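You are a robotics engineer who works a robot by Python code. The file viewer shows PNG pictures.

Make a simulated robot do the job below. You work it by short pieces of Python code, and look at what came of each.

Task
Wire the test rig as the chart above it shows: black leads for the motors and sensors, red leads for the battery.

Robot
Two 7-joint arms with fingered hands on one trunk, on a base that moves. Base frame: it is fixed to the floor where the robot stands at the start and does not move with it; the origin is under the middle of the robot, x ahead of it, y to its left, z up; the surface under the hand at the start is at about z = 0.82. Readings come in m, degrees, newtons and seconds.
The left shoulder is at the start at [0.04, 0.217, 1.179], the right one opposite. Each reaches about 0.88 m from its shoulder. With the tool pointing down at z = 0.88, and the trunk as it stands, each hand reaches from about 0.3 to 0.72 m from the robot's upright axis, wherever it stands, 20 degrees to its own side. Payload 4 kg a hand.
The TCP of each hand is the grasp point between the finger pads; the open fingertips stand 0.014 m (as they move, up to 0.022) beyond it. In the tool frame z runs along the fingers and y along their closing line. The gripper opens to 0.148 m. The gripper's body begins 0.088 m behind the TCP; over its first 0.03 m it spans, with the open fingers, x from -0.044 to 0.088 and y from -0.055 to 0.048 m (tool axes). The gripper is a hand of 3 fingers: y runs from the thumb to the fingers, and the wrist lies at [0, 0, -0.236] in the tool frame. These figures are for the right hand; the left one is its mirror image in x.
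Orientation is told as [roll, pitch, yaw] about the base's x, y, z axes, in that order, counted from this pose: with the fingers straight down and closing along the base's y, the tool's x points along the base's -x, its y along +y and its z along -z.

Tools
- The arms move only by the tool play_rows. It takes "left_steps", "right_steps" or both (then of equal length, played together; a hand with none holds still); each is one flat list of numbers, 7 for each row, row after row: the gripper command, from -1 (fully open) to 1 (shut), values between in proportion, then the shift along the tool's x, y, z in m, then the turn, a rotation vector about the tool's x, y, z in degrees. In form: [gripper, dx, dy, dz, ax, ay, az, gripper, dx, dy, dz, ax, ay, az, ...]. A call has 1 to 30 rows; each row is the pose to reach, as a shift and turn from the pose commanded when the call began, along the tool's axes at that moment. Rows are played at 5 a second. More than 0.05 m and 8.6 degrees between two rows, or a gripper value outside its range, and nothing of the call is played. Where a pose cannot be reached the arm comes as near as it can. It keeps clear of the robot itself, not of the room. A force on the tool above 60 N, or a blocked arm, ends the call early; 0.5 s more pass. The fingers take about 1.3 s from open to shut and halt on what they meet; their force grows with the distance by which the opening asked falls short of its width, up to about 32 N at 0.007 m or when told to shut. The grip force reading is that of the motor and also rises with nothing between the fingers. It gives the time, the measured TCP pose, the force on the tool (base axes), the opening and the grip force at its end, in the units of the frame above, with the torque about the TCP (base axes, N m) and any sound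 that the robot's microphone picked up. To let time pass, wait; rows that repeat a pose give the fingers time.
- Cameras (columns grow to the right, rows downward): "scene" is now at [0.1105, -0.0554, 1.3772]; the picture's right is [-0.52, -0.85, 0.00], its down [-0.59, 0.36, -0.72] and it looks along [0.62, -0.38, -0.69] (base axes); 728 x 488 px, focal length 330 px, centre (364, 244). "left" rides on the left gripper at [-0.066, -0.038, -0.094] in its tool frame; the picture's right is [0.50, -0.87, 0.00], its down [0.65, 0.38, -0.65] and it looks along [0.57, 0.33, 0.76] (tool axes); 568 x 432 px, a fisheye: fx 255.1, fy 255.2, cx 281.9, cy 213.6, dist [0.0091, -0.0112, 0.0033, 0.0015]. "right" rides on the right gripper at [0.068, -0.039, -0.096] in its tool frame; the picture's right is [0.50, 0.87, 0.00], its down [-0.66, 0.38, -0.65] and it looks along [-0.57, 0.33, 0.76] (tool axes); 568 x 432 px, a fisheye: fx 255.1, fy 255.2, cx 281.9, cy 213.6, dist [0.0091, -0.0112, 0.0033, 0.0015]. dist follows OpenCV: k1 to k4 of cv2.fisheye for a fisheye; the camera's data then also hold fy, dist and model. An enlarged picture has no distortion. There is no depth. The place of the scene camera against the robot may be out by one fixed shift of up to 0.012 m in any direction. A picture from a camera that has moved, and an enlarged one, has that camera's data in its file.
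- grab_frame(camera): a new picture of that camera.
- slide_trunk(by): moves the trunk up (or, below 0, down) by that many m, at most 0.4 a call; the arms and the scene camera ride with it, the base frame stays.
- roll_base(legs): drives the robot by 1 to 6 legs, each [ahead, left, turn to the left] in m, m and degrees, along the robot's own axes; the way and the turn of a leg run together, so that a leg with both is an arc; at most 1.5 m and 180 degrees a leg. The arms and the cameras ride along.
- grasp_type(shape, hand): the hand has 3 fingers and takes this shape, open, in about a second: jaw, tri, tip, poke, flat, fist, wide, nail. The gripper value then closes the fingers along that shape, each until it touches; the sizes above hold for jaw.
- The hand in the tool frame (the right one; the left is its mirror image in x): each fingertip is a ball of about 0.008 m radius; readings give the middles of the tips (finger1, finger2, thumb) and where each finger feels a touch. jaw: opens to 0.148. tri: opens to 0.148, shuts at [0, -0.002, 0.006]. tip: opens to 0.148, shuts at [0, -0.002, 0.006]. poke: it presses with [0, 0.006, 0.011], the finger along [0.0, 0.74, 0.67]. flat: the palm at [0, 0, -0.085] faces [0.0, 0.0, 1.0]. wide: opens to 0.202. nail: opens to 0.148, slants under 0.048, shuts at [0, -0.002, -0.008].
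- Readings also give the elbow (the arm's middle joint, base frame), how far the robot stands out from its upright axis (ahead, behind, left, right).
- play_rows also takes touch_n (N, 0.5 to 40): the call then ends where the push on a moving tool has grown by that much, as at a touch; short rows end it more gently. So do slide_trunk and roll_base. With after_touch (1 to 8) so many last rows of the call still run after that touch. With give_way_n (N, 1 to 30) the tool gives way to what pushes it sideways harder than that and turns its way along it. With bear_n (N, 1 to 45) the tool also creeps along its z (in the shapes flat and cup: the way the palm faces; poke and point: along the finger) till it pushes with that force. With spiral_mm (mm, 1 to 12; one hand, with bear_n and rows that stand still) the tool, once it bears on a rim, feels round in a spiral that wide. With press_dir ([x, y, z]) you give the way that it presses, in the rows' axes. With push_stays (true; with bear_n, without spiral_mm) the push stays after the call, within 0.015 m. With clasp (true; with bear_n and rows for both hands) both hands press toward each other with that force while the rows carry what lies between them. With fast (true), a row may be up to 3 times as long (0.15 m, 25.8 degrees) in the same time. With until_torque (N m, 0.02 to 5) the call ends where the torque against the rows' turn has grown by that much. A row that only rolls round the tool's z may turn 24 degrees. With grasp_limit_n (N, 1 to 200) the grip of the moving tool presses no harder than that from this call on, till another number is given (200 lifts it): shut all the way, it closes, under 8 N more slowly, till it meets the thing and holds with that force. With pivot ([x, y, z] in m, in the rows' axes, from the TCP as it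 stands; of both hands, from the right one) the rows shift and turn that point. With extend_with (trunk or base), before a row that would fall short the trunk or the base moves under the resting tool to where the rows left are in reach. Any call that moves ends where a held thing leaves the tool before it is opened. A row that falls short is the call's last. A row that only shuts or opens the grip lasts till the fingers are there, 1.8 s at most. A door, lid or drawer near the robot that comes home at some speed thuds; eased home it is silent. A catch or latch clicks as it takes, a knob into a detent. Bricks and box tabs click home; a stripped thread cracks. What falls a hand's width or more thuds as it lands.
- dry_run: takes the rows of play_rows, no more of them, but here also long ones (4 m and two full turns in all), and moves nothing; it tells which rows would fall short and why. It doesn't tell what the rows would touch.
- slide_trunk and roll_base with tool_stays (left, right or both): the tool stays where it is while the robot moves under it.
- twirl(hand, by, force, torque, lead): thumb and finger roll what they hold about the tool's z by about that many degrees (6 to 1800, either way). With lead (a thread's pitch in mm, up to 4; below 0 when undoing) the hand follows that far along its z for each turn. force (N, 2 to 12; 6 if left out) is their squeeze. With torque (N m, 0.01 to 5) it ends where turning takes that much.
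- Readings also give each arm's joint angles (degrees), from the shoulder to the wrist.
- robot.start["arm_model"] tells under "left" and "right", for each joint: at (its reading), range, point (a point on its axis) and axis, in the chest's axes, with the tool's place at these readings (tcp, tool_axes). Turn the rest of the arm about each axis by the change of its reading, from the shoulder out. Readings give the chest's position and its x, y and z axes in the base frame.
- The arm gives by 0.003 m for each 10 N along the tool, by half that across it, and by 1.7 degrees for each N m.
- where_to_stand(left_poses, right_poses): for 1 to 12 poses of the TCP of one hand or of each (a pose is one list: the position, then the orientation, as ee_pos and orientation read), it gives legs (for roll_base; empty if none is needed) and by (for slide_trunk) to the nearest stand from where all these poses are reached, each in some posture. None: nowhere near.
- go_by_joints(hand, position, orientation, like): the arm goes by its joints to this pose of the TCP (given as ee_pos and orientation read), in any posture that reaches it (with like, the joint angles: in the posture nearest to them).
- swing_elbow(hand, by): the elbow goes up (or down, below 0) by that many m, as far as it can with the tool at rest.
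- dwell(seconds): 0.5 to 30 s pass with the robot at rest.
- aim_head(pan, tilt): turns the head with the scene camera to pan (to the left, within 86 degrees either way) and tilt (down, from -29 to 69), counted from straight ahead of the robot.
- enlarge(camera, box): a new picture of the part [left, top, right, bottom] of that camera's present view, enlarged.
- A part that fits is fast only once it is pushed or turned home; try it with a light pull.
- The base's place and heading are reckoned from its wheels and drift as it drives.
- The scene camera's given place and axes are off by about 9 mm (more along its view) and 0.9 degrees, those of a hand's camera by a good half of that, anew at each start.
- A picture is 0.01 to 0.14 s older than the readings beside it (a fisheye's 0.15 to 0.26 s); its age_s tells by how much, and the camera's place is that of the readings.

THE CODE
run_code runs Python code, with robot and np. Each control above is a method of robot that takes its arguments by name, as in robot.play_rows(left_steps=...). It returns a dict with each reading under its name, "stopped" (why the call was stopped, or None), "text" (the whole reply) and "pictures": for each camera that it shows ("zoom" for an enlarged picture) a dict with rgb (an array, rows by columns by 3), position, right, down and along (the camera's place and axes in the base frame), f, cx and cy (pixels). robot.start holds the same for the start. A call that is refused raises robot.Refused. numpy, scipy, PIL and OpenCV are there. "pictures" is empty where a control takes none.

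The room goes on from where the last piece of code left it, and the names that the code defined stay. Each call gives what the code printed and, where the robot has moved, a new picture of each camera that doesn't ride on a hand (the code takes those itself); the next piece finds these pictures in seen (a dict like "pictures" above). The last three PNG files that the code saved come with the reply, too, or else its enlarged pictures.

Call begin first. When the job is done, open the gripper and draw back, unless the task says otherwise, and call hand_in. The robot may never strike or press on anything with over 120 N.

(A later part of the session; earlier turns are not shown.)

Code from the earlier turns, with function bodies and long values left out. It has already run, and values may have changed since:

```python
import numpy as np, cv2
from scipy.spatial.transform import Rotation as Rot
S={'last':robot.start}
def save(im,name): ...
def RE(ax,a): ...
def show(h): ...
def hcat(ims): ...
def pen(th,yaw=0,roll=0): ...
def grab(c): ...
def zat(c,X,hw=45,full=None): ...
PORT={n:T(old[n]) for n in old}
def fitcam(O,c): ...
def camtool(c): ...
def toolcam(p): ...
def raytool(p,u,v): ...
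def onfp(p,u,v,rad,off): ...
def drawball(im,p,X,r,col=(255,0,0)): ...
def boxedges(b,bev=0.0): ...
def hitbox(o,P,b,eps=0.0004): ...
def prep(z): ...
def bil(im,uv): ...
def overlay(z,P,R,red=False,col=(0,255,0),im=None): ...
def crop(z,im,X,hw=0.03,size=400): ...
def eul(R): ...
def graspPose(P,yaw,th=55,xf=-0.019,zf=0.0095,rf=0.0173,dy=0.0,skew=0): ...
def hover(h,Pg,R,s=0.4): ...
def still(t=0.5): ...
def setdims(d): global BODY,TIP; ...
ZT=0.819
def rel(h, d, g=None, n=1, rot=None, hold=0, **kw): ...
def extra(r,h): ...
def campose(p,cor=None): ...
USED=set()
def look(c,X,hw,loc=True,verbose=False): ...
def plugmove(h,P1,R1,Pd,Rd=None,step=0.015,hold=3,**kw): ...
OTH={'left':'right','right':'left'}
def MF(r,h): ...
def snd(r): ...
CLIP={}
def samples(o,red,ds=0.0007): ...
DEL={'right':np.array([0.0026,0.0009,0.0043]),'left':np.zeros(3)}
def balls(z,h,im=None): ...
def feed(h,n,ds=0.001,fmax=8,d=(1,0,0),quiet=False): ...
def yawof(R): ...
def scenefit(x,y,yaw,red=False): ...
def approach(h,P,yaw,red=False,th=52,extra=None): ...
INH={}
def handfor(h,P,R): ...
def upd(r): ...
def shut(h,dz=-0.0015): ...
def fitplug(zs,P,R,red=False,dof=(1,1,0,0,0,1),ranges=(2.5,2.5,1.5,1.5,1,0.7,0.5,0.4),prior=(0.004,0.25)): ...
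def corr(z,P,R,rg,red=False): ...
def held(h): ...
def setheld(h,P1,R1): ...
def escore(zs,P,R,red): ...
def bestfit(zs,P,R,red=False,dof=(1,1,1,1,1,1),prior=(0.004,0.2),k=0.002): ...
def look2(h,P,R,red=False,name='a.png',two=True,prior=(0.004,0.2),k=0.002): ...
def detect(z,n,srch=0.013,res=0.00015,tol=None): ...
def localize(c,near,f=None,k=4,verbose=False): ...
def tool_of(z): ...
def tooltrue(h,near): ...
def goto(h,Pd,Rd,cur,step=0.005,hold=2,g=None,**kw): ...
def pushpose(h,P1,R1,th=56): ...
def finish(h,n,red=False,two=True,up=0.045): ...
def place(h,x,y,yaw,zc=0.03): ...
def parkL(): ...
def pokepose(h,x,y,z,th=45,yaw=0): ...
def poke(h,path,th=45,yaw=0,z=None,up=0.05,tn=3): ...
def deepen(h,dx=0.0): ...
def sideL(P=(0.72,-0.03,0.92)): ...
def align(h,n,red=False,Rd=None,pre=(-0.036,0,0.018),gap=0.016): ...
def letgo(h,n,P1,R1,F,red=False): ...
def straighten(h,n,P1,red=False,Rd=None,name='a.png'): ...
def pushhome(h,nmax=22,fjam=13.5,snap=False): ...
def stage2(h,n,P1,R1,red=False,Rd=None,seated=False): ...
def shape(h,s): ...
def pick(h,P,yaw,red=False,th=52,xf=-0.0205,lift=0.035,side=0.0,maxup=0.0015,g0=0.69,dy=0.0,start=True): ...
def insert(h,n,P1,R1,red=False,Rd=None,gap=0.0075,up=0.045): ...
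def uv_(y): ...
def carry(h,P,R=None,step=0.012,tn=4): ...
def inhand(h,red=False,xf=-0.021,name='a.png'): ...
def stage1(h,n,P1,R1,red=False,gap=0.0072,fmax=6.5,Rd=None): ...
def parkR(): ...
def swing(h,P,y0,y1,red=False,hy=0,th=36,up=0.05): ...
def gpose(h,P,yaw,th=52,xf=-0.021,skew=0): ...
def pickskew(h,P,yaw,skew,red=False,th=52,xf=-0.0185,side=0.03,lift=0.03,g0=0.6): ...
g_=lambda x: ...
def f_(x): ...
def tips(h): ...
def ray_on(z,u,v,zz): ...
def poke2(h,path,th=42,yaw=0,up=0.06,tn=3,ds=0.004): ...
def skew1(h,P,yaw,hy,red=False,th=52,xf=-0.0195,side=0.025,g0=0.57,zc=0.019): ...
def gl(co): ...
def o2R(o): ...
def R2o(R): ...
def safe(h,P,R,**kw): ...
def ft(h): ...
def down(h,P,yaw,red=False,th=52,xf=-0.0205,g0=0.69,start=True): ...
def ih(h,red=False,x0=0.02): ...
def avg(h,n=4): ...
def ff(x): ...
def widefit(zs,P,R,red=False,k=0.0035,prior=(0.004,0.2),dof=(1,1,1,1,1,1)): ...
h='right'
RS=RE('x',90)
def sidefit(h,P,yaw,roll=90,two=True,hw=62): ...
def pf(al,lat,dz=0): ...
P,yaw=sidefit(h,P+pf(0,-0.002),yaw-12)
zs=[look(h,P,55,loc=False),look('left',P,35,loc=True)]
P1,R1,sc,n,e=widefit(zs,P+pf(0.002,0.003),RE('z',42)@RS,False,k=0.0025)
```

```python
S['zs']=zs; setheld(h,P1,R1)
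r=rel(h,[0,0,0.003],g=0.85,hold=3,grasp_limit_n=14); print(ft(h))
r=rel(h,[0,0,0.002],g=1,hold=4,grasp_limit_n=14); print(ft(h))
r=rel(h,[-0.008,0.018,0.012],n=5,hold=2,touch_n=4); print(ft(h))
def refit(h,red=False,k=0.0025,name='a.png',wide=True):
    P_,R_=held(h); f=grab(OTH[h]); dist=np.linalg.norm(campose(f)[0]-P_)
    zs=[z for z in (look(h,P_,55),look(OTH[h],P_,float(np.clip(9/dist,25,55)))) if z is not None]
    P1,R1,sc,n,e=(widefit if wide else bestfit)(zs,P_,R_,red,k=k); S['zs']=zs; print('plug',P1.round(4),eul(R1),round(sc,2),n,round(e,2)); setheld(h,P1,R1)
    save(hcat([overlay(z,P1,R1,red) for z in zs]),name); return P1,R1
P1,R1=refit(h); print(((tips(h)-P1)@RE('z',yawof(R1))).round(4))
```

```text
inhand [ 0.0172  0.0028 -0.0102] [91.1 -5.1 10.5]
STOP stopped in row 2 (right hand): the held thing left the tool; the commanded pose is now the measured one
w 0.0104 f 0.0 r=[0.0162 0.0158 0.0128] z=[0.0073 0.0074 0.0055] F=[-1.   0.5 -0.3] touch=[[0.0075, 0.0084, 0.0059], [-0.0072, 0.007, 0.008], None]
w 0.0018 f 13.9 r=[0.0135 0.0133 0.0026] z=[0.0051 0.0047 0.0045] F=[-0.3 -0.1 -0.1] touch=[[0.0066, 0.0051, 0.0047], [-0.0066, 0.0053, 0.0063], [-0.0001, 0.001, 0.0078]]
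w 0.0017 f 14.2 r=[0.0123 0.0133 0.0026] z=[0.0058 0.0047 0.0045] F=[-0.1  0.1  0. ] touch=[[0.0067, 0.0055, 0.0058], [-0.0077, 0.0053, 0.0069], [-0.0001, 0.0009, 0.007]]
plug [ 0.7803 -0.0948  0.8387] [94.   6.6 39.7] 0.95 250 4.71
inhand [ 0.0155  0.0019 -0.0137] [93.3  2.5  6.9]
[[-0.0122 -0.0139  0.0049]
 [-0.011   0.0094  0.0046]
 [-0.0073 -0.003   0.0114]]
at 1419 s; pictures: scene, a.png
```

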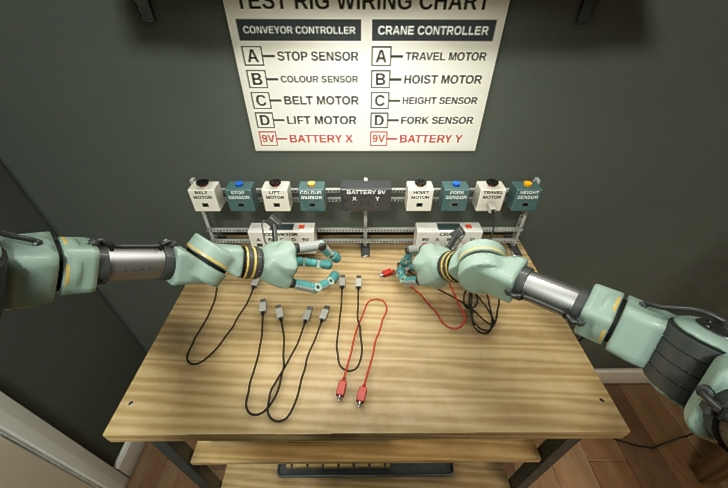

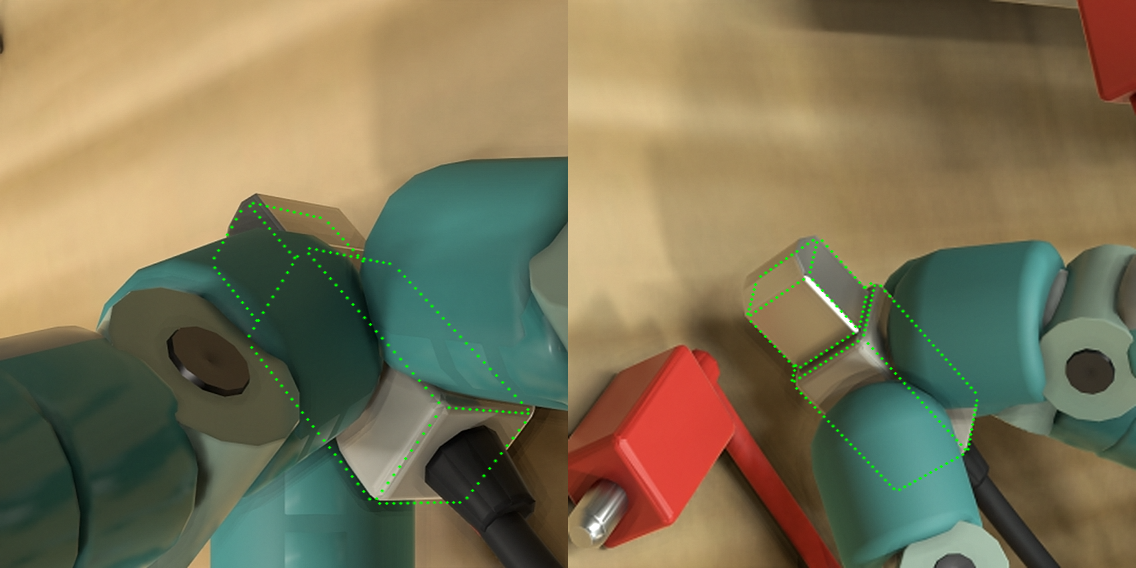

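```python
r=rel(h,[0.005,-0.010,-0.006],n=4,rot=[0,0,3],hold=1); hy=36
r=rel(h,[0,0,-0.012],n=8,touch_n=1.5); still(); print(ft(h))
r=rel(h,[0,0,0.001],g=0.62,hold=5); print(ft(h))
def sidefit(h,P,yaw,roll=90,k=0.003,red=False):
    R=RE('z',yaw)@RE('x',roll); P=np.r_[P[:2],ZT+(0.007 if roll else 0.006)]
    zs=[look(h,P-R[:,0]*0.008,62,loc=False),look(OTH[h],P-R[:,0]*0.008,35)]
    P1,R1,sc,n,e=widefit(zs,P,R,red,dof=(1,1,0,0,0,1),k=k,prior=(0.01,0.3)); print('fit',P1.round(4),eul(R1),round(sc,2),n,round(e,2),MF(S['last'],h).round(1))
    tt=(tips(h)-P1)@RE('z',yawof(R1)); print(tt.round(4)); S['tt']=tt
    save(hcat([grab(h)['rgb']]+[overlay(z,P1,R1,red) for z in zs]),'a.png'); return P1,yawof(R1)
P,yaw=sidefit(h,np.array([0.782,-0.104,0]),52,k=0.004)
```

```text
STOP stopped in row 7 (right hand): the force on the tool changed by as much as was asked; the commanded pose now lies on the row's line, as far along as the tool got
w 0.0017 f 13.7 r=[0.0123 0.0131 0.0026] z=[0.0058 0.006  0.0045] F=[0.1 0.3 0.4] touch=[[0.0071, 0.0053, 0.006], [-0.0066, 0.005, 0.007], [0.0009, 0.0009, 0.0062]]
w 0.0298 f 0.0 r=[0.0232 0.0224 0.021 ] z=[0.006  0.0068 0.0058] F=[ 0.  -0.1  0.5] touch=None
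fit [ 0.7796 -0.1045  0.826 ] [90.   0.  60.2] 0.8 469 4.93 [ 0.  -0.1  0.5]
[[-0.02   -0.0192  0.0002]
 [-0.003   0.0162 -0.0001]
 [ 0.0067 -0.0093  0.026 ]]
at 1425 s; pictures: scene, a.png
```

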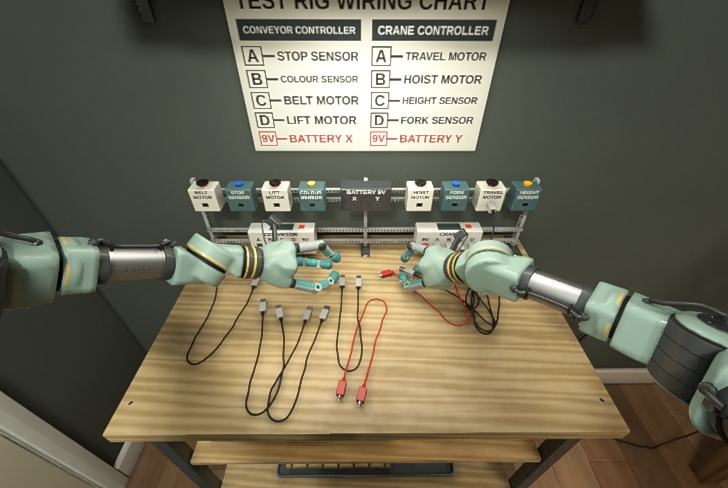

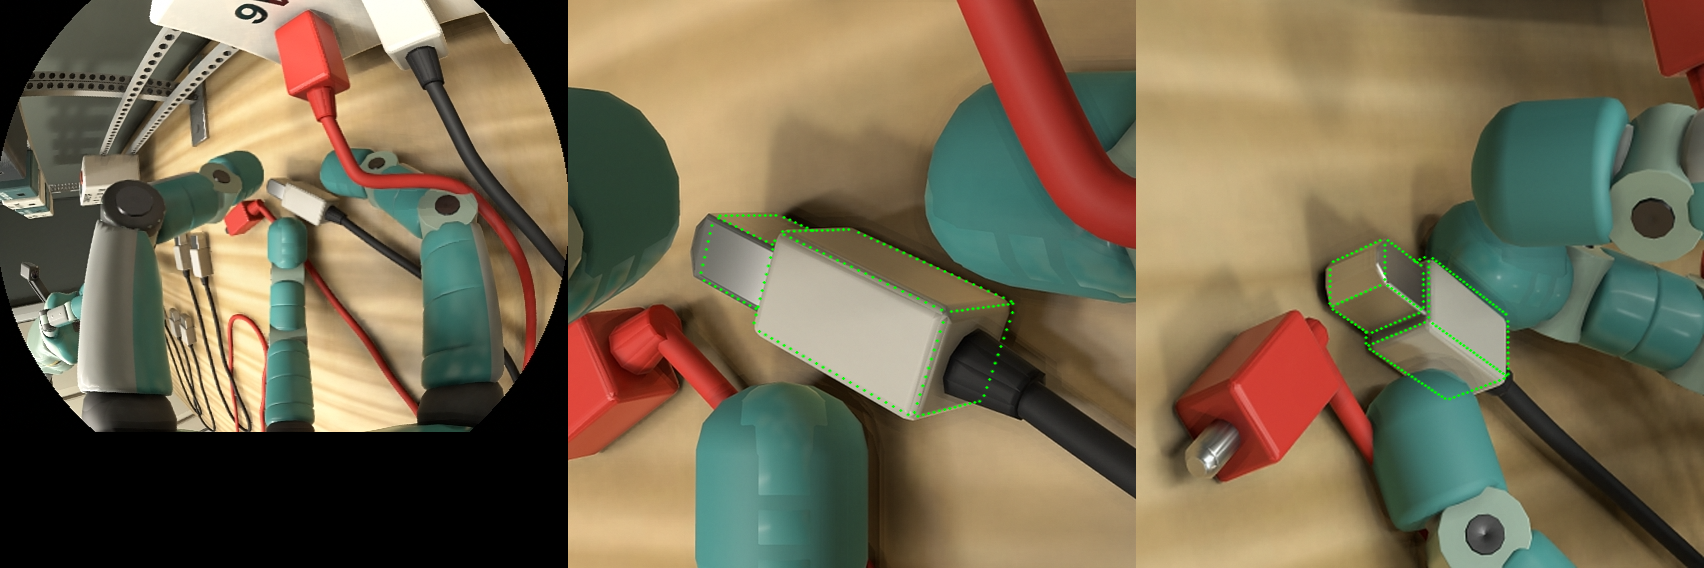

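```python
r=rel(h,pf(-0.0065,0.001,0.0005),n=3,hold=2)
r=rel(h,[0,0,0],g=0.72,hold=4)
r=rel(h,[0,0,-0.007],n=8,touch_n=1.5); still(); print(ft(h))
r=rel(h,[0,0,0],g=0.81,hold=5,grasp_limit_n=14); print(ft(h))
Pt,Rt=toolcam(grab(h)); INH[h]=(pen(56).T@np.array([0.02,0.002,-0.011]),pen(56).T@RE('z',8)@RE('y',-3)@RS)
P1,R1=refit(h,k=0.003); print(((tips(h)-P1)@RE('z',yawof(R1))).round(4))
```

```text
STOP stopped in row 7 (right hand): the force on the tool changed by as much as was asked; the commanded pose now lies on the row's line, as far along as the tool got
w 0.0207 f 0.1 r=[0.019  0.0188 0.018 ] z=[0.0065 0.0058 0.0064] F=[0.2 0.1 1.2] touch=None
STOP stopped in row 6 (right hand): the held thing left the tool; the commanded pose is now the measured one
w 0.0131 f 0.0 r=[0.0151 0.0158 0.0151] z=[0.0077 0.0057 0.0054] F=[-0.2 -0.1  0.2] touch=[[0.0068, 0.009, 0.0056], [-0.006, 0.0067, 0.0064], None]
plug [ 0.7838 -0.1042  0.8259] [87.2 -1.2 44.8] 0.96 314 5.11
inhand [ 0.0212  0.0029 -0.0125] [86.2 -5.4  9.3]
[[-0.0184 -0.0135  0.0008]
 [-0.0156  0.013   0.0021]
 [-0.004  -0.0028  0.0203]]
at 1433 s; pictures: scene, a.png
```

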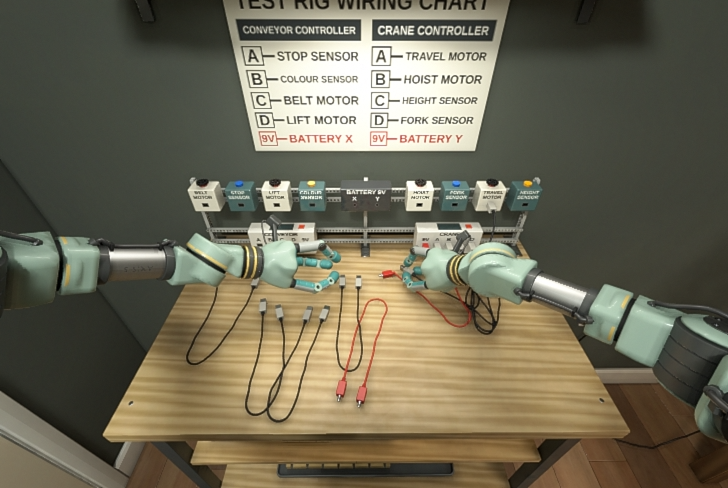

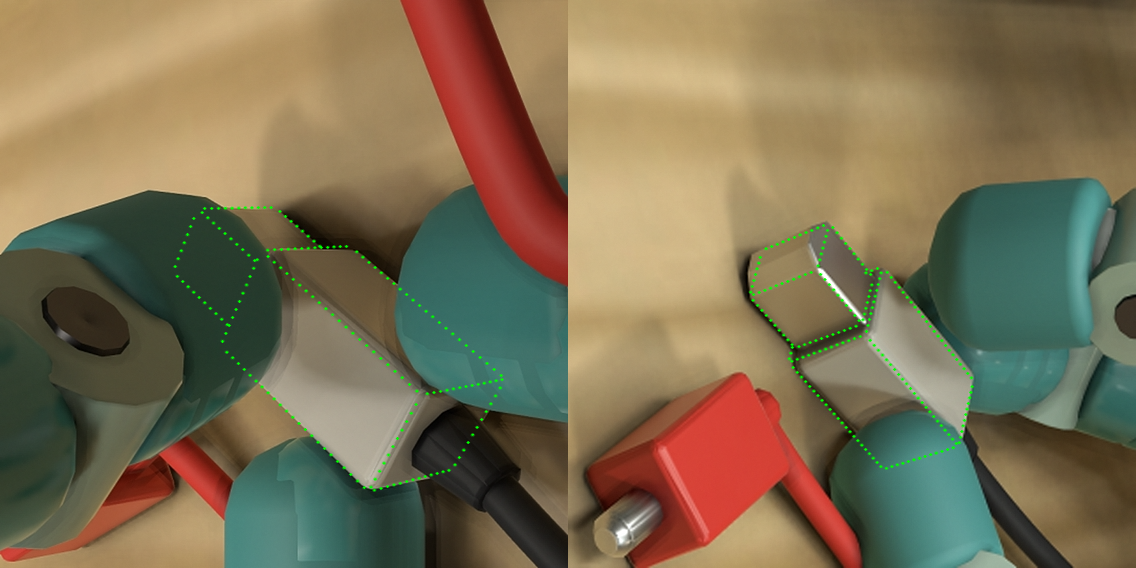

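```python
r=rel(h,[0,0,-0.004],n=5,touch_n=1.5); still(); print(ft(h))
r=rel(h,[0,0,0],g=0.9,hold=5,grasp_limit_n=14); print(ft(h))
r=rel(h,[0,0,0.003],g=1,n=1,hold=5,grasp_limit_n=14); print(ft(h))
r=rel(h,[-0.006,0.014,0.012],n=5,hold=2,touch_n=4); print(ft(h))
P1,R1=refit(h,k=0.003); print(((tips(h)-P1)@RE('z',yawof(R1))).round(4))
```

```text
STOP stopped in row 5 (right hand): the force on the tool changed by as much as was asked; the commanded pose now lies on the row's line, as far along as the tool got
w 0.0135 f 0.1 r=[0.0151 0.0166 0.0151] z=[0.0066 0.0064 0.0054] F=[-0.2  0.2  1. ] touch=[[0.0062, 0.0089, 0.0045], [-0.0065, 0.007, 0.0067], None]
w 0.0125 f 14.4 r=[0.0121 0.0123 0.0055] z=[0.0043 0.0051 0.0018] F=[-0.2 -0.1  0.2] touch=[[0.0068, 0.0034, 0.004], [-0.0073, 0.003, 0.0049], [0.0, -0.0015, 0.0058]]
w 0.0125 f 13.6 r=[0.0121 0.0123 0.0055] z=[0.0043 0.0051 0.0018] F=[-0.4 -0.4 -0.2] touch=[[0.0059, 0.0037, 0.004], [-0.0072, 0.0027, 0.0045], [0.0, -0.0022, 0.0062]]
w 0.0125 f 13.7 r=[0.0121 0.0123 0.0055] z=[0.0043 0.0051 0.0018] F=[-0.2 -0.1 -0.2] touch=[[0.0058, 0.0039, 0.0039], [-0.007, 0.0024, 0.0048], [-0.0002, -0.0023, 0.0063]]
plug [ 0.7802 -0.092   0.8435] [93.  -0.2 38.7] 0.94 290 4.77
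inhand [ 0.0218  0.0007 -0.0086] [92.5 -4.5  3.1]
[[-0.0175 -0.0128  0.0016]
 [-0.015   0.0104  0.0019]
 [-0.0128 -0.0022  0.0108]]
at 1440 s; pictures: scene, a.png
```

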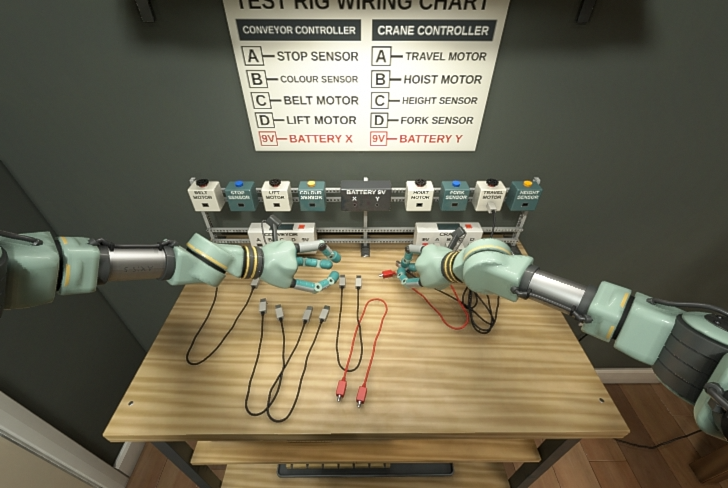

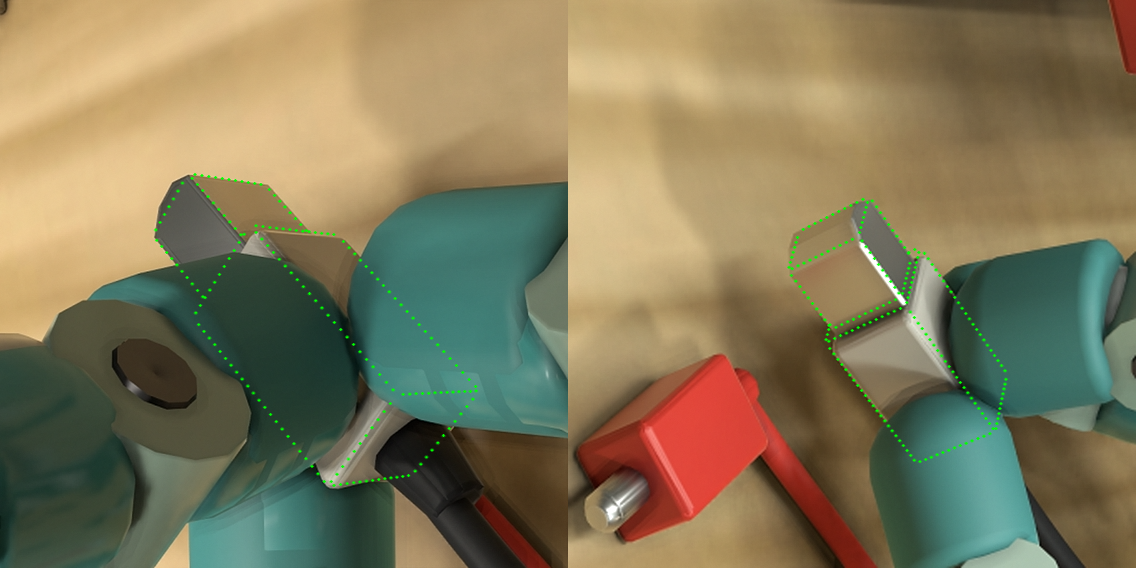

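```python
INH[h]=(INH[h][0],INH[h][1]@RE('x',180))
safe('left',[0.71,0.09,0.98],pen(65,-60))
carry(h,[0.735,-0.08,0.90],pen(54,22),step=0.008,tn=3); print(ft(h))
carry(h,[0.735,-0.085,0.965],pen(54,8,35),step=0.008,tn=3); print(ft(h))
safe('left',[0.72,0.085,1.035],pen(65,-65))
Ph,Rh=handfor(h,PORT['hoist']+[-0.055,0.03,0.005],np.eye(3)); print(Ph.round(3),eul(Rh@pen(54).T))
carry(h,Ph,Rh,step=0.008,tn=3); print(ft(h))
P1,R1=refit(h,wide=False); show(h)
save(hcat([grab(h)['rgb'],zat('left',[0.72,-0.17,0.93],100)['rgb']]),'b.png')
```

```text
carry [ 0.735 -0.08   0.9  ] [0.2 0.4 0.4] 0.0124
w 0.0124 f 14.1 r=[0.0121 0.0123 0.0055] z=[0.0043 0.0051 0.0018] F=[0.2 0.4 0.4] touch=[[0.0057, 0.0038, 0.0044], [-0.0071, 0.0029, 0.0042], [0.0, -0.0007, 0.0057]]
carry [ 0.735 -0.085  0.965] [-0.6  0.2 -1.3] 0.0109
w 0.0109 f 14.2 r=[0.0113 0.0123 0.0056] z=[0.0049 0.0051 0.0021] F=[-0.6  0.2 -1.3] touch=[[0.0062, 0.0037, 0.0042], [-0.0066, 0.0027, 0.0058], [0.0002, -0.0011, 0.0049]]
[ 0.749 -0.109  0.99 ] [87.4  3.2  2.3]
carry [ 0.749 -0.109  0.99 ] [ 0.1 -0.3  0.2] 0.0111
w 0.0111 f 14.4 r=[0.0122 0.0123 0.0056] z=[0.0046 0.0051 0.0021] F=[ 0.1 -0.3  0.2] touch=[[0.0057, 0.0036, 0.0035], [-0.0074, 0.0025, 0.0054], [-0.0001, -0.0003, 0.005]]
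plug [ 0.7684 -0.1005  0.9889] [-3.9  0.3  2.8] 0.93 320 5.39
inhand [ 0.0205 -0.     -0.0094] [-91.   -1.8   2.9]
right T pos [ 0.7479 -0.1095  0.9917] ori [ -5.5 -85.9  44. ] F [ 0.1 -0.3  0.2] w 0.0111 gf 14.4 elbow [ 0.33 -0.41  0.97] q [41.0, 33.8, -43.7, 94.1, 57.5, -19.8, -87.0]
at 1453 s; pictures: scene, a.png, b.png
```

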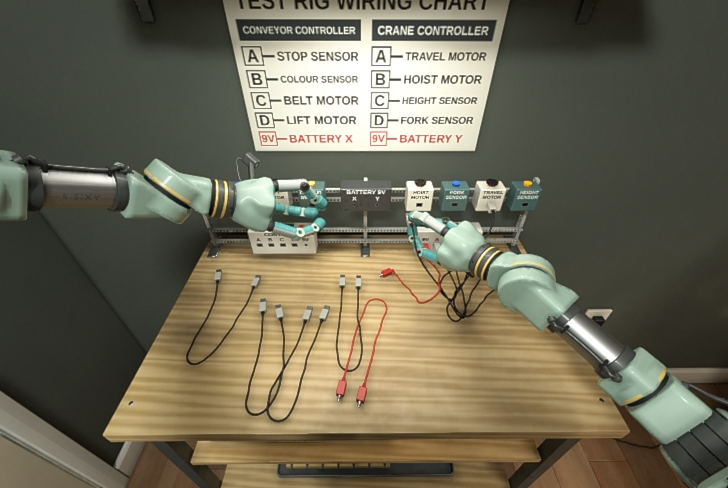

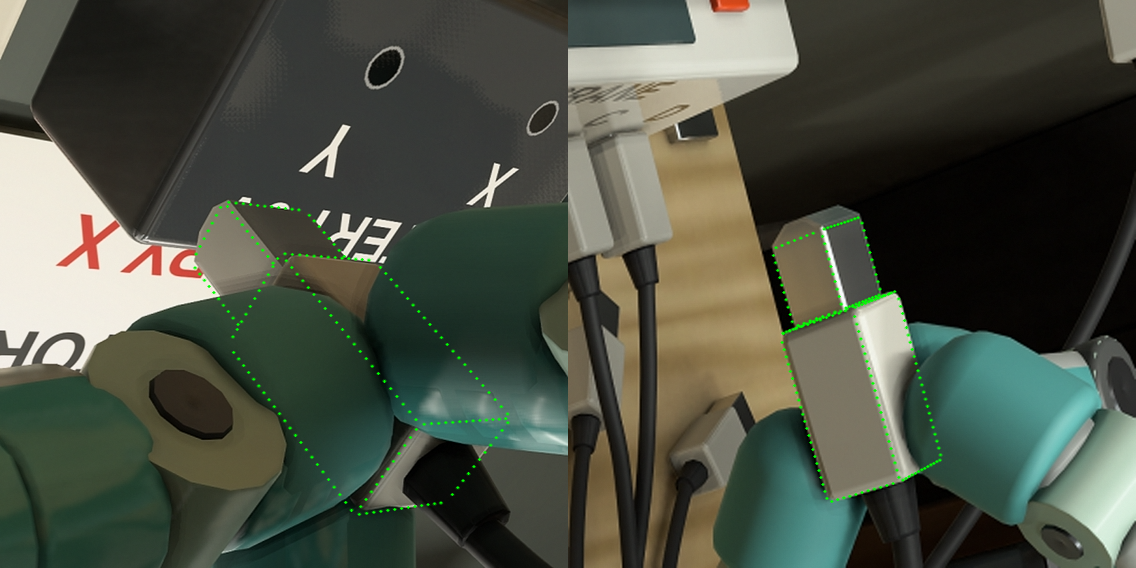

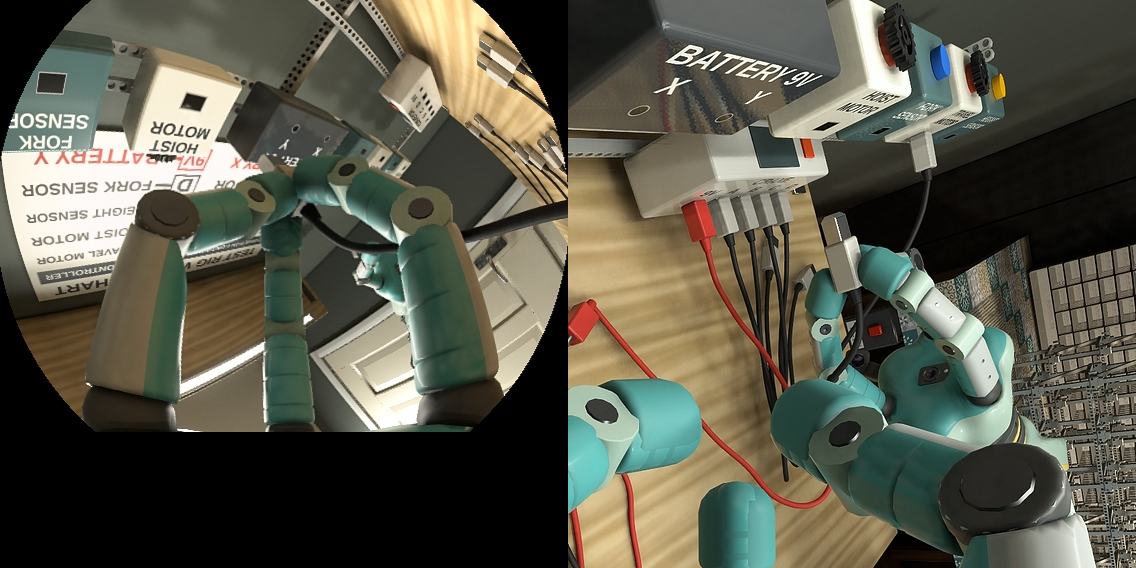

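```python
ROLL={'a':0}
def letgo(h,n,P1,R1,F,red=False,g=0.765):
    rel(h,[max(-0.003,F[0]*0.0004),0,0],hold=2)
    r=rel(h,[0,0,0],g=g,hold=4); F=MF(r,h)
    r=rel(h,[-0.02,0,0],n=5,hold=2); print('open',F.round(1),'back',MF(r,h).round(1))
    P1,R1=look2(h,P1,R1,red); print('stays',(P1-PORT[n]).round(4))
    return P1,R1
def stage2(h,n,P1,R1,red=False,Rd=None,seated=False):
    Rx=RE('x',ROLL['a']); Rp=Rx@pen(56); rear=P1-0.036*R1[:,0]; ax=np.r_[rear[0],0.4*PORT[n][1:]+0.6*rear[1:]]
    Pp=ax+Rx@np.array([-0.005,0.002,0.0105])-Rp@(DEL[h]-DEL['right'])
    cur=tooltrue(h,P1)
    if np.linalg.norm((Rx.T@(cur[0]-Pp))[:2])>0.008: goto(h,Pp+Rx@[0,0,0.02],Rp,cur); cur=tooltrue(h,P1)
    goto(h,Pp,Rp,cur,step=0.003); cur=tooltrue(h,P1)
    if np.linalg.norm(cur[0]-Pp)>0.0012: goto(h,Pp,Rp,cur)
    r=rel(h,[0,0,0],g=1,hold=5,grasp_limit_n=12); print('closed',MF(r,h).round(1),r[h+'_width'],r[h+'_finger_force'])
    snap=seated or bool(r.get('heard'))
    P1,R1=straighten(h,n,P1+[0.0007*(not seated),0,0],red,Rd)
    for k in range(3):
        snap=pushhome(h,snap=snap)
        if snap: break
        rel(h,[-0.004,0,0],n=2,hold=2); P1,R1=straighten(h,n,P1+[0.001,0,0],red,Rd)
    return snap
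def finish(h,n,red=False,two=True,up=0.045,out=None):
    log=[]
    for i in range(14):
        r=rel(h,[-0.0015 if i<4 else -0.001,0,0],hold=2); F=MF(r,h); log.append(round(float(F[0]),1))
        if r.get('heard'): log.append(r['heard'])
        if F[0]>2.2: break
    print('pull',log)
    rel(h,[0.001,0,0],g=0.74,hold=4)
    for d in ([[-0.012,0,up]] if out is None else out): r=rel(h,d,n=6,hold=2,touch_n=4); print(MF(r,h).round(1))
    USED.add(n); CLIP['x']=0.0
    P1,R1=look2(h,PORT[n],np.eye(3),red,two=two,name='b.png'); print(n,'gap',(P1-PORT[n]).round(4)); CLIP.clear()
ROLL['a']=90
Ph,Rh=handfor(h,PORT['hoist']+[-0.04,0.003,0.003],np.eye(3)); carry(h,Ph,Rh,step=0.006,tn=3); print(ft(h))
P1,R1=align(h,'hoist',False,pre=(-0.034,0,0.002),gap=0.016); print(ft(h))
```

```text
carry [ 0.765 -0.136  0.988] [-0.  -0.2 -0.6] 0.0111
w 0.0111 f 14.3 r=[0.0122 0.0123 0.0056] z=[0.0046 0.0051 0.0021] F=[-0.  -0.2 -0.6] touch=[[0.0058, 0.0023, 0.0038], [-0.0073, 0.0025, 0.005], [0.0, -0.0003, 0.0059]]
plug [ 0.7913 -0.1306  0.9858] [-0.2  0.1  1. ] 0.96 301 5.33
inhand [ 0.0209  0.0004 -0.0104] [-91.4  -0.8   2.9]
plug [ 0.8073 -0.1269  0.985 ] [ 0.6 -1.8  2.8] 0.92 277 5.33
inhand [ 0.0208  0.0011 -0.012 ] [-90.6   1.9   4.5]
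off [-0.0175  0.002   0.001 ] [-0.1 -0.1 -0.3] 0.011
plug [ 0.8083 -0.1289  0.9836] [ 1.3 -1.   3.7] 0.82 285 5.04
inhand [ 0.0214  0.0008 -0.0111] [-89.    5.5   5.4]
off [-0.0165 -0.     -0.0004] nose [-0.0045  0.0007 -0.0002] [-0.1 -0.5 -0.1]
right T pos [ 0.7872 -0.1379  0.9849] ori [ 39.9 -85.6  -7.7] F [-0.3 -0.3 -0.1] w 0.011 gf 13.8 elbow [ 0.34 -0.38  0.95] q [39.7, 28.7, -36.2, 86.6, 58.7, -21.1, -90.8]
w 0.0110 f 13.8 r=[0.0122 0.0123 0.0056] z=[0.0046 0.0051 0.0021] F=[-0.1 -0.5 -0.1] touch=[[0.0056, 0.0037, 0.0044], [-0.0072, 0.0028, 0.0055], [-0.0009, -0.0004, 0.0044]]
at 1459 s; pictures: scene, b.png, a.png
```

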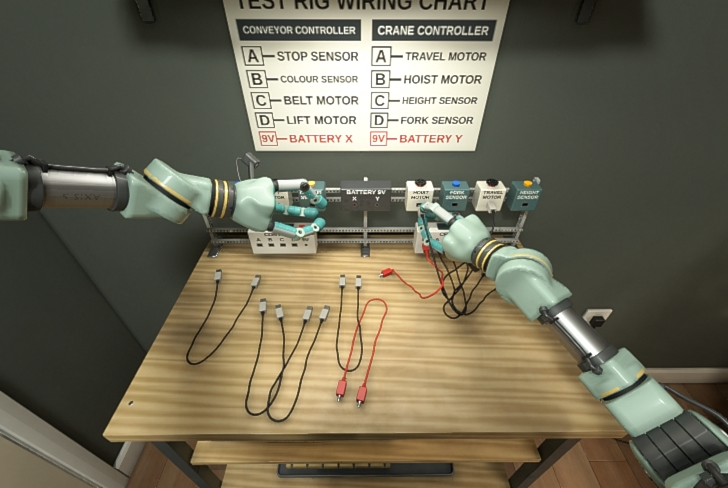

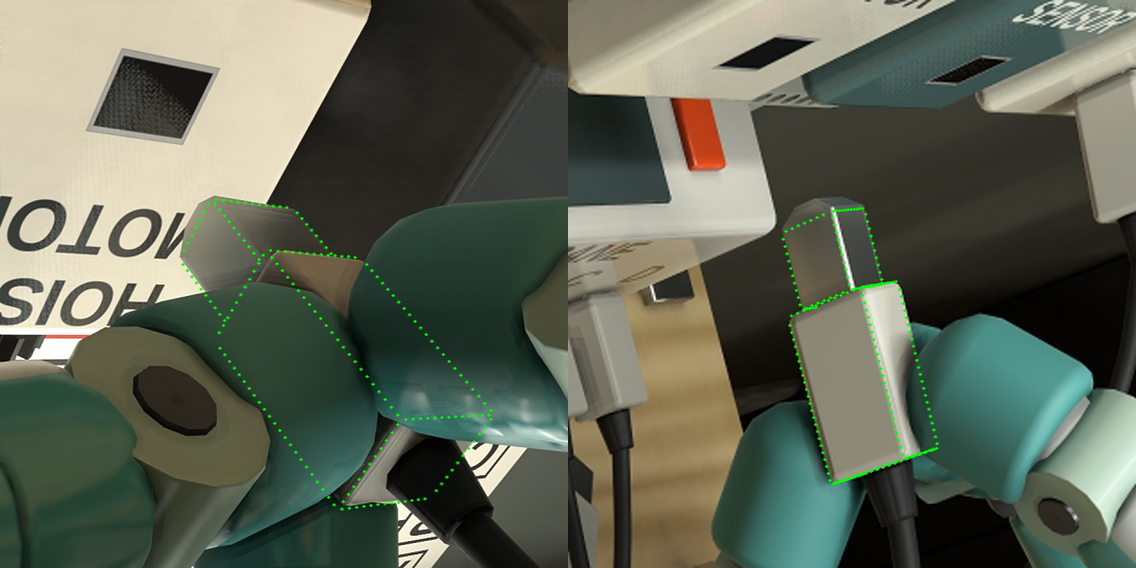

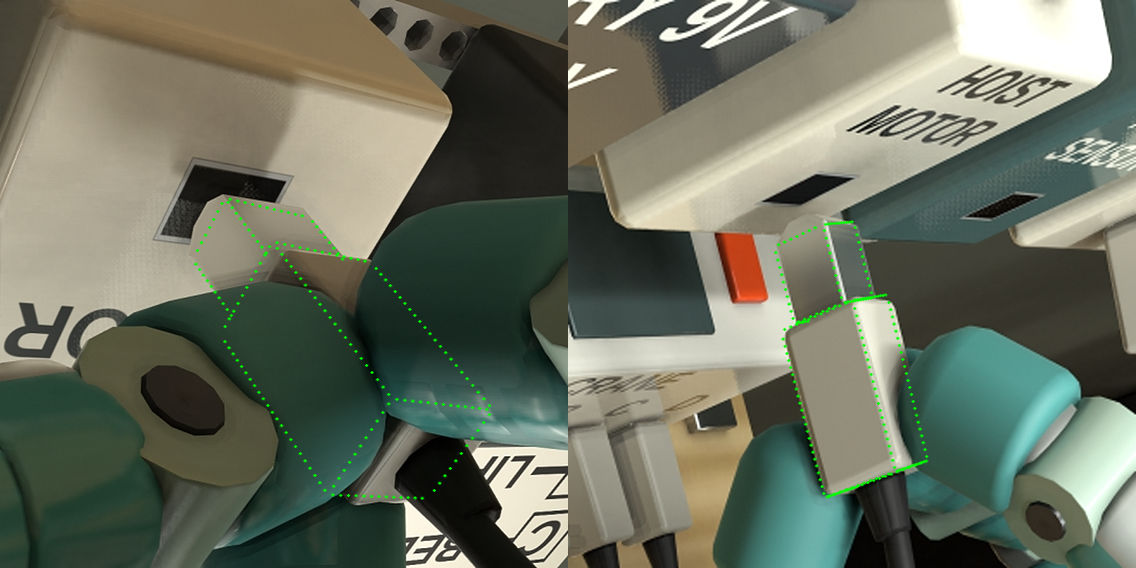

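```python
INH[h]=(pen(56).T@np.array([0.0209,0.0004,-0.0102]),pen(56).T@Rot.from_euler('xyz',[-91.4,-1,2.9],degrees=True).as_matrix())
for c_ in ('right','left'): print(c_,(localize(c_,PORT['hoist'],verbose=True)[0]*1000).round(1))
P_,R_=held(h); print((P_-PORT['hoist']).round(4),eul(R_))
zs=[look(h,P_,55),look('left',P_,40)]
for z in zs: print(z['cam'],detect(z,'hoist',0.010,tol=0.003)[0]-PORT['hoist'])
P1,R1,sc,n=fitplug(zs,P_,R_,False,dof=(1,1,1,1,1,1),ranges=(1,.7,.5,.4),prior=(0.002,0.05)); print((P1-PORT['hoist']).round(4),eul(R1),sc,n,escore(zs,P1,R1,False)); S['zs']=zs
save(hcat([overlay(z,P1,R1) for z in zs]),'a.png')
```

```text
fork 0.62 [0.     0.0012 0.0001]
  bY 0.16 [-0.     -0.0019 -0.0003]
  bX 0 [0.     0.0077 0.0013]
  colour 0.55 [ 0.     -0.0001 -0.0001]
right ['fork', 'colour'] [-0.6  0.  -1.1 -0.3 -0.2  0.3] 0.4
right [-0.6  0.  -1.1 -0.3 -0.2  0.3]
  fork 0.83 [0.     0.0007 0.0002]
  bY 0.44 [ 0.      0.0004 -0.0001]
  bX 0.52 [ 0.      0.0006 -0.0003]
  height 0.6 [-0.      0.0002  0.0004]
left ['fork', 'bY', 'bX', 'height'] [ 0.5 -0.4  0.5 -0.3 -0.7 -0. ] 0.7
left [ 0.5 -0.4  0.5 -0.3 -0.7 -0. ]
[-0.0167  0.0003 -0.0006] [-1.   1.6 -2.8]
right [ 5.86397098e-08  3.88275790e-04 -2.82802026e-05]
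left [-2.32287588e-08 -3.24849925e-04 -3.71055808e-05]
[-0.017  -0.0008 -0.0004] [-1.1  1.3 -2.8] 0.7935222672064778 247 4.671407
at 1459 s; pictures: a.png
```

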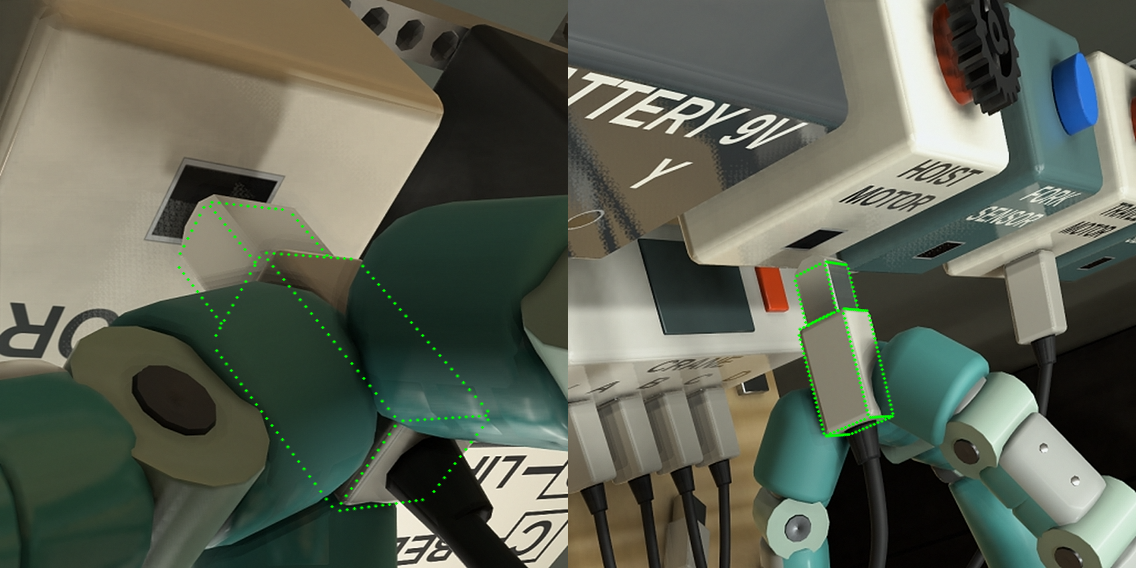

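```python
Rm_=Rot.from_euler('xyz',[-0.6,0.7,-1.8],degrees=True).as_matrix(); Pm=PORT['hoist']+[-0.0168,-0.0005,-0.0004]
r=plugmove(h,Pm,Rm_,PORT['hoist']-[0.016,0,0],np.eye(3),step=0.002)
P1,R1=PORT['hoist']-[0.016,0,0],np.eye(3)
P1,R1,F=stage1(h,'hoist',P1,R1,False,gap=0.006); print(ft(h))
```

```text
[(-0.5, 0.2, 0.0), (-0.2, -0.4, -0.3), (-0.1, 0.0, -0.3), (0.1, 0.1, -0.5), (-0.4, 0.2, 0.0), (-0.8, -0.2, 0.1), (-1.6, -0.2, 0.0), (-2.8, -0.4, -0.3), (-3.1, -0.3, -0.1), (-3.8, -0.5, 0.1), (-2.8, -0.2, -0.0), (-4.4, -0.7, 0.1), (-5.8, -1.2, 0.1)] 0.0101
plug [ 0.8195 -0.1272  0.9848] [-0.9 -1.6  5.4] 0.9 185 5.38
in [-0.0053  0.0017  0.0008]
w 0.0101 f 14.9 r=[0.0128 0.0123 0.0034] z=[0.0056 0.0051 0.002 ] F=[-5.8 -1.2  0.1] touch=[[0.0061, 0.0041, 0.0045], [-0.007, 0.0026, 0.0051], [-0.0004, 0.0005, 0.005]]
at 1472 s; pictures: scene, b.png
```

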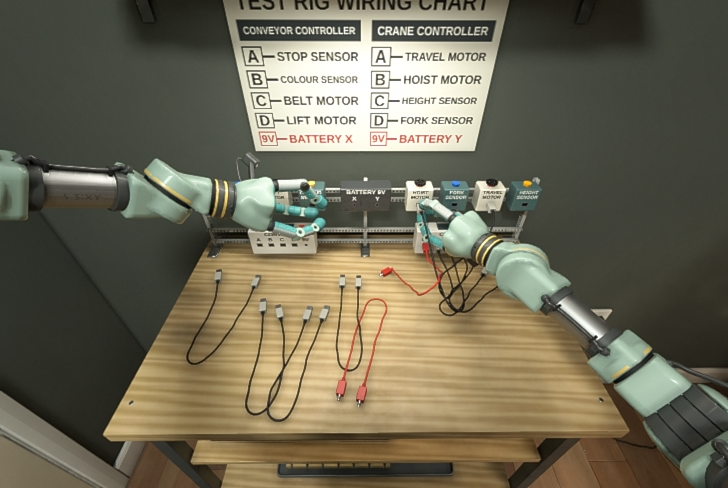

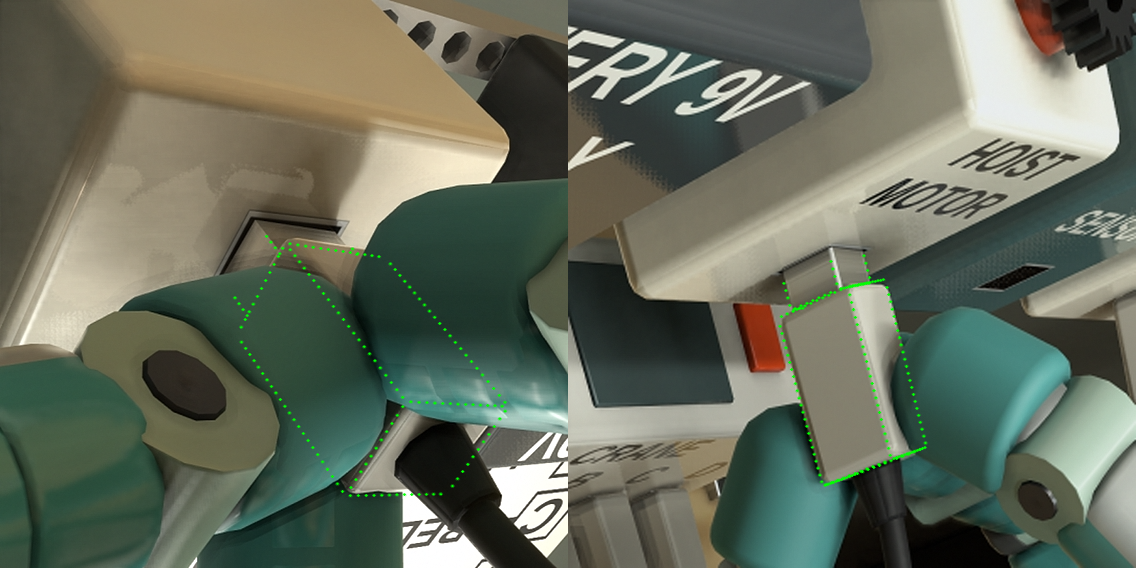

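```python
def drive(h,nmax=14,fmax=12.5,lim=None):
    log=[]; snap=False; F=MF(S['last'],h)
    for i in range(nmax):
        d=np.r_[0.001,np.clip(F[1:]*0.00015,-0.0004,0.0004)]
        r=rel(h,d,hold=3,**({} if lim is None else dict(grasp_limit_n=lim))); F=MF(r,h); log.append(tuple(F.round(1).tolist()))
        if r.get('heard'): log.append(r['heard']); snap=True
        if r['stopped'] or np.linalg.norm(F)>fmax or (snap and -F[0]>9): break
    print(log); return snap
snap=drive(h,10,lim=24); print(ft(h))
CLIP['x']=0.0; P1,R1=look2(h,PORT['hoist']-[0.001 if snap else 0.004,0,0],np.eye(3),False,name='b.png'); print((P1-PORT['hoist']).round(4))
```

```text
[(-5.3, -0.3, 0.4), (-6.4, -0.2, -0.1), (-8.4, -1.1, 0.1), (-9.2, -0.8, -0.1), (-8.5, -0.3, 0.3), (-7.8, -0.8, 0.2), 'snap', (-7.8, -0.7, 0.9), (-10.1, -0.8, 0.1)]
w 0.0097 f 24.3 r=[0.0115 0.0119 0.0021] z=[0.0036 0.0047 0.001 ] F=[-10.1  -0.8   0.1] touch=[[0.0059, 0.0042, 0.0037], [-0.0078, 0.0039, 0.0064], [0.0008, 0.0017, 0.004]]
plug [ 0.8253 -0.1285  0.9843] [-2.  -0.8  6.5] 0.98 152 5.63
[0.0005 0.0004 0.0003]
at 1480 s; pictures: scene, b.png
```

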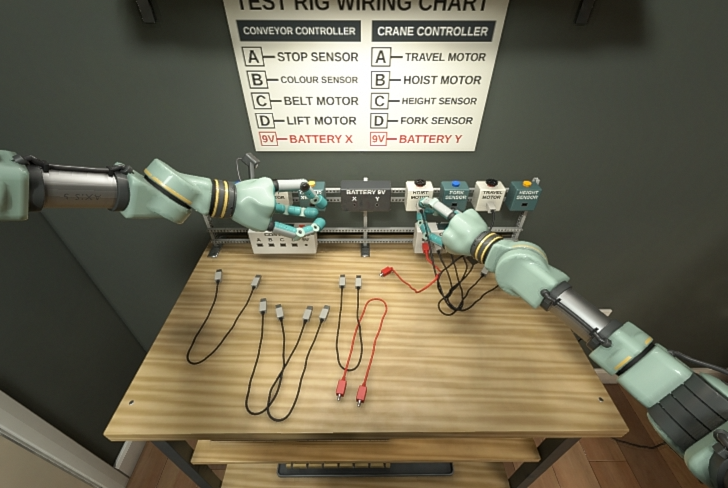

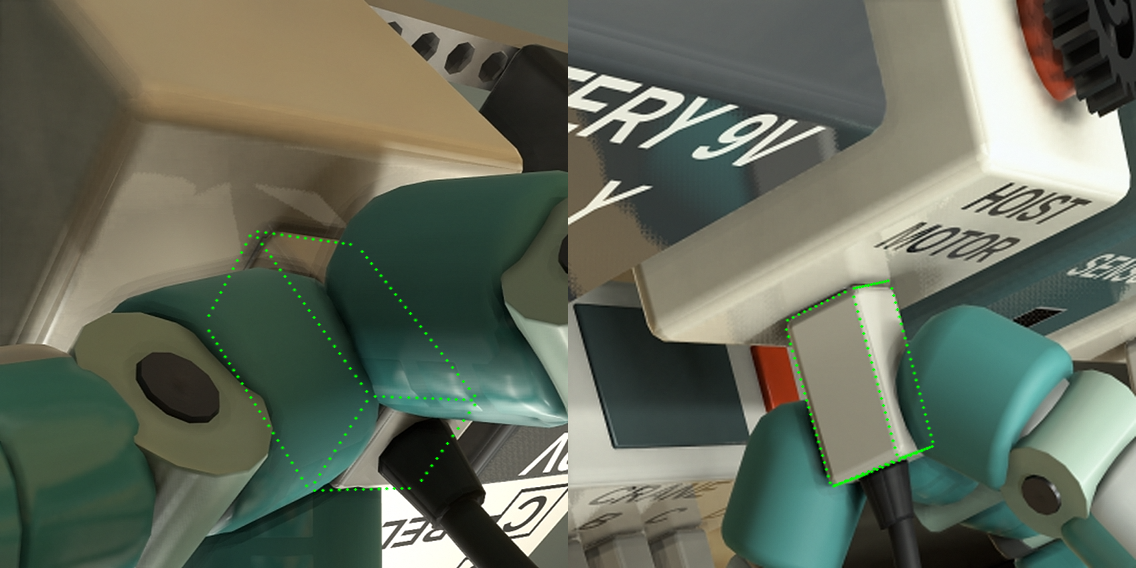

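```python
finish(h,'hoist',False,out=[[-0.015,-0.022,0.0],[-0.012,-0.005,0.03]])
save(hcat([grab(h)['rgb'],zat('left',[0.72,-0.17,0.93],100)['rgb']]),'a.png')
```

```text
pull [-7.7, -4.2, -1.8, 0.8, 3.5]
[-0.2  0.3 -0.6]
[-0.1 -0.4 -0.2]
plug [ 0.825  -0.1293  0.9837] [-0.9  0.5  1.7] 0.93 383 5.56
hoist gap [ 0.0002 -0.0004 -0.0003]
at 1488 s; pictures: scene, b.png, a.png
```

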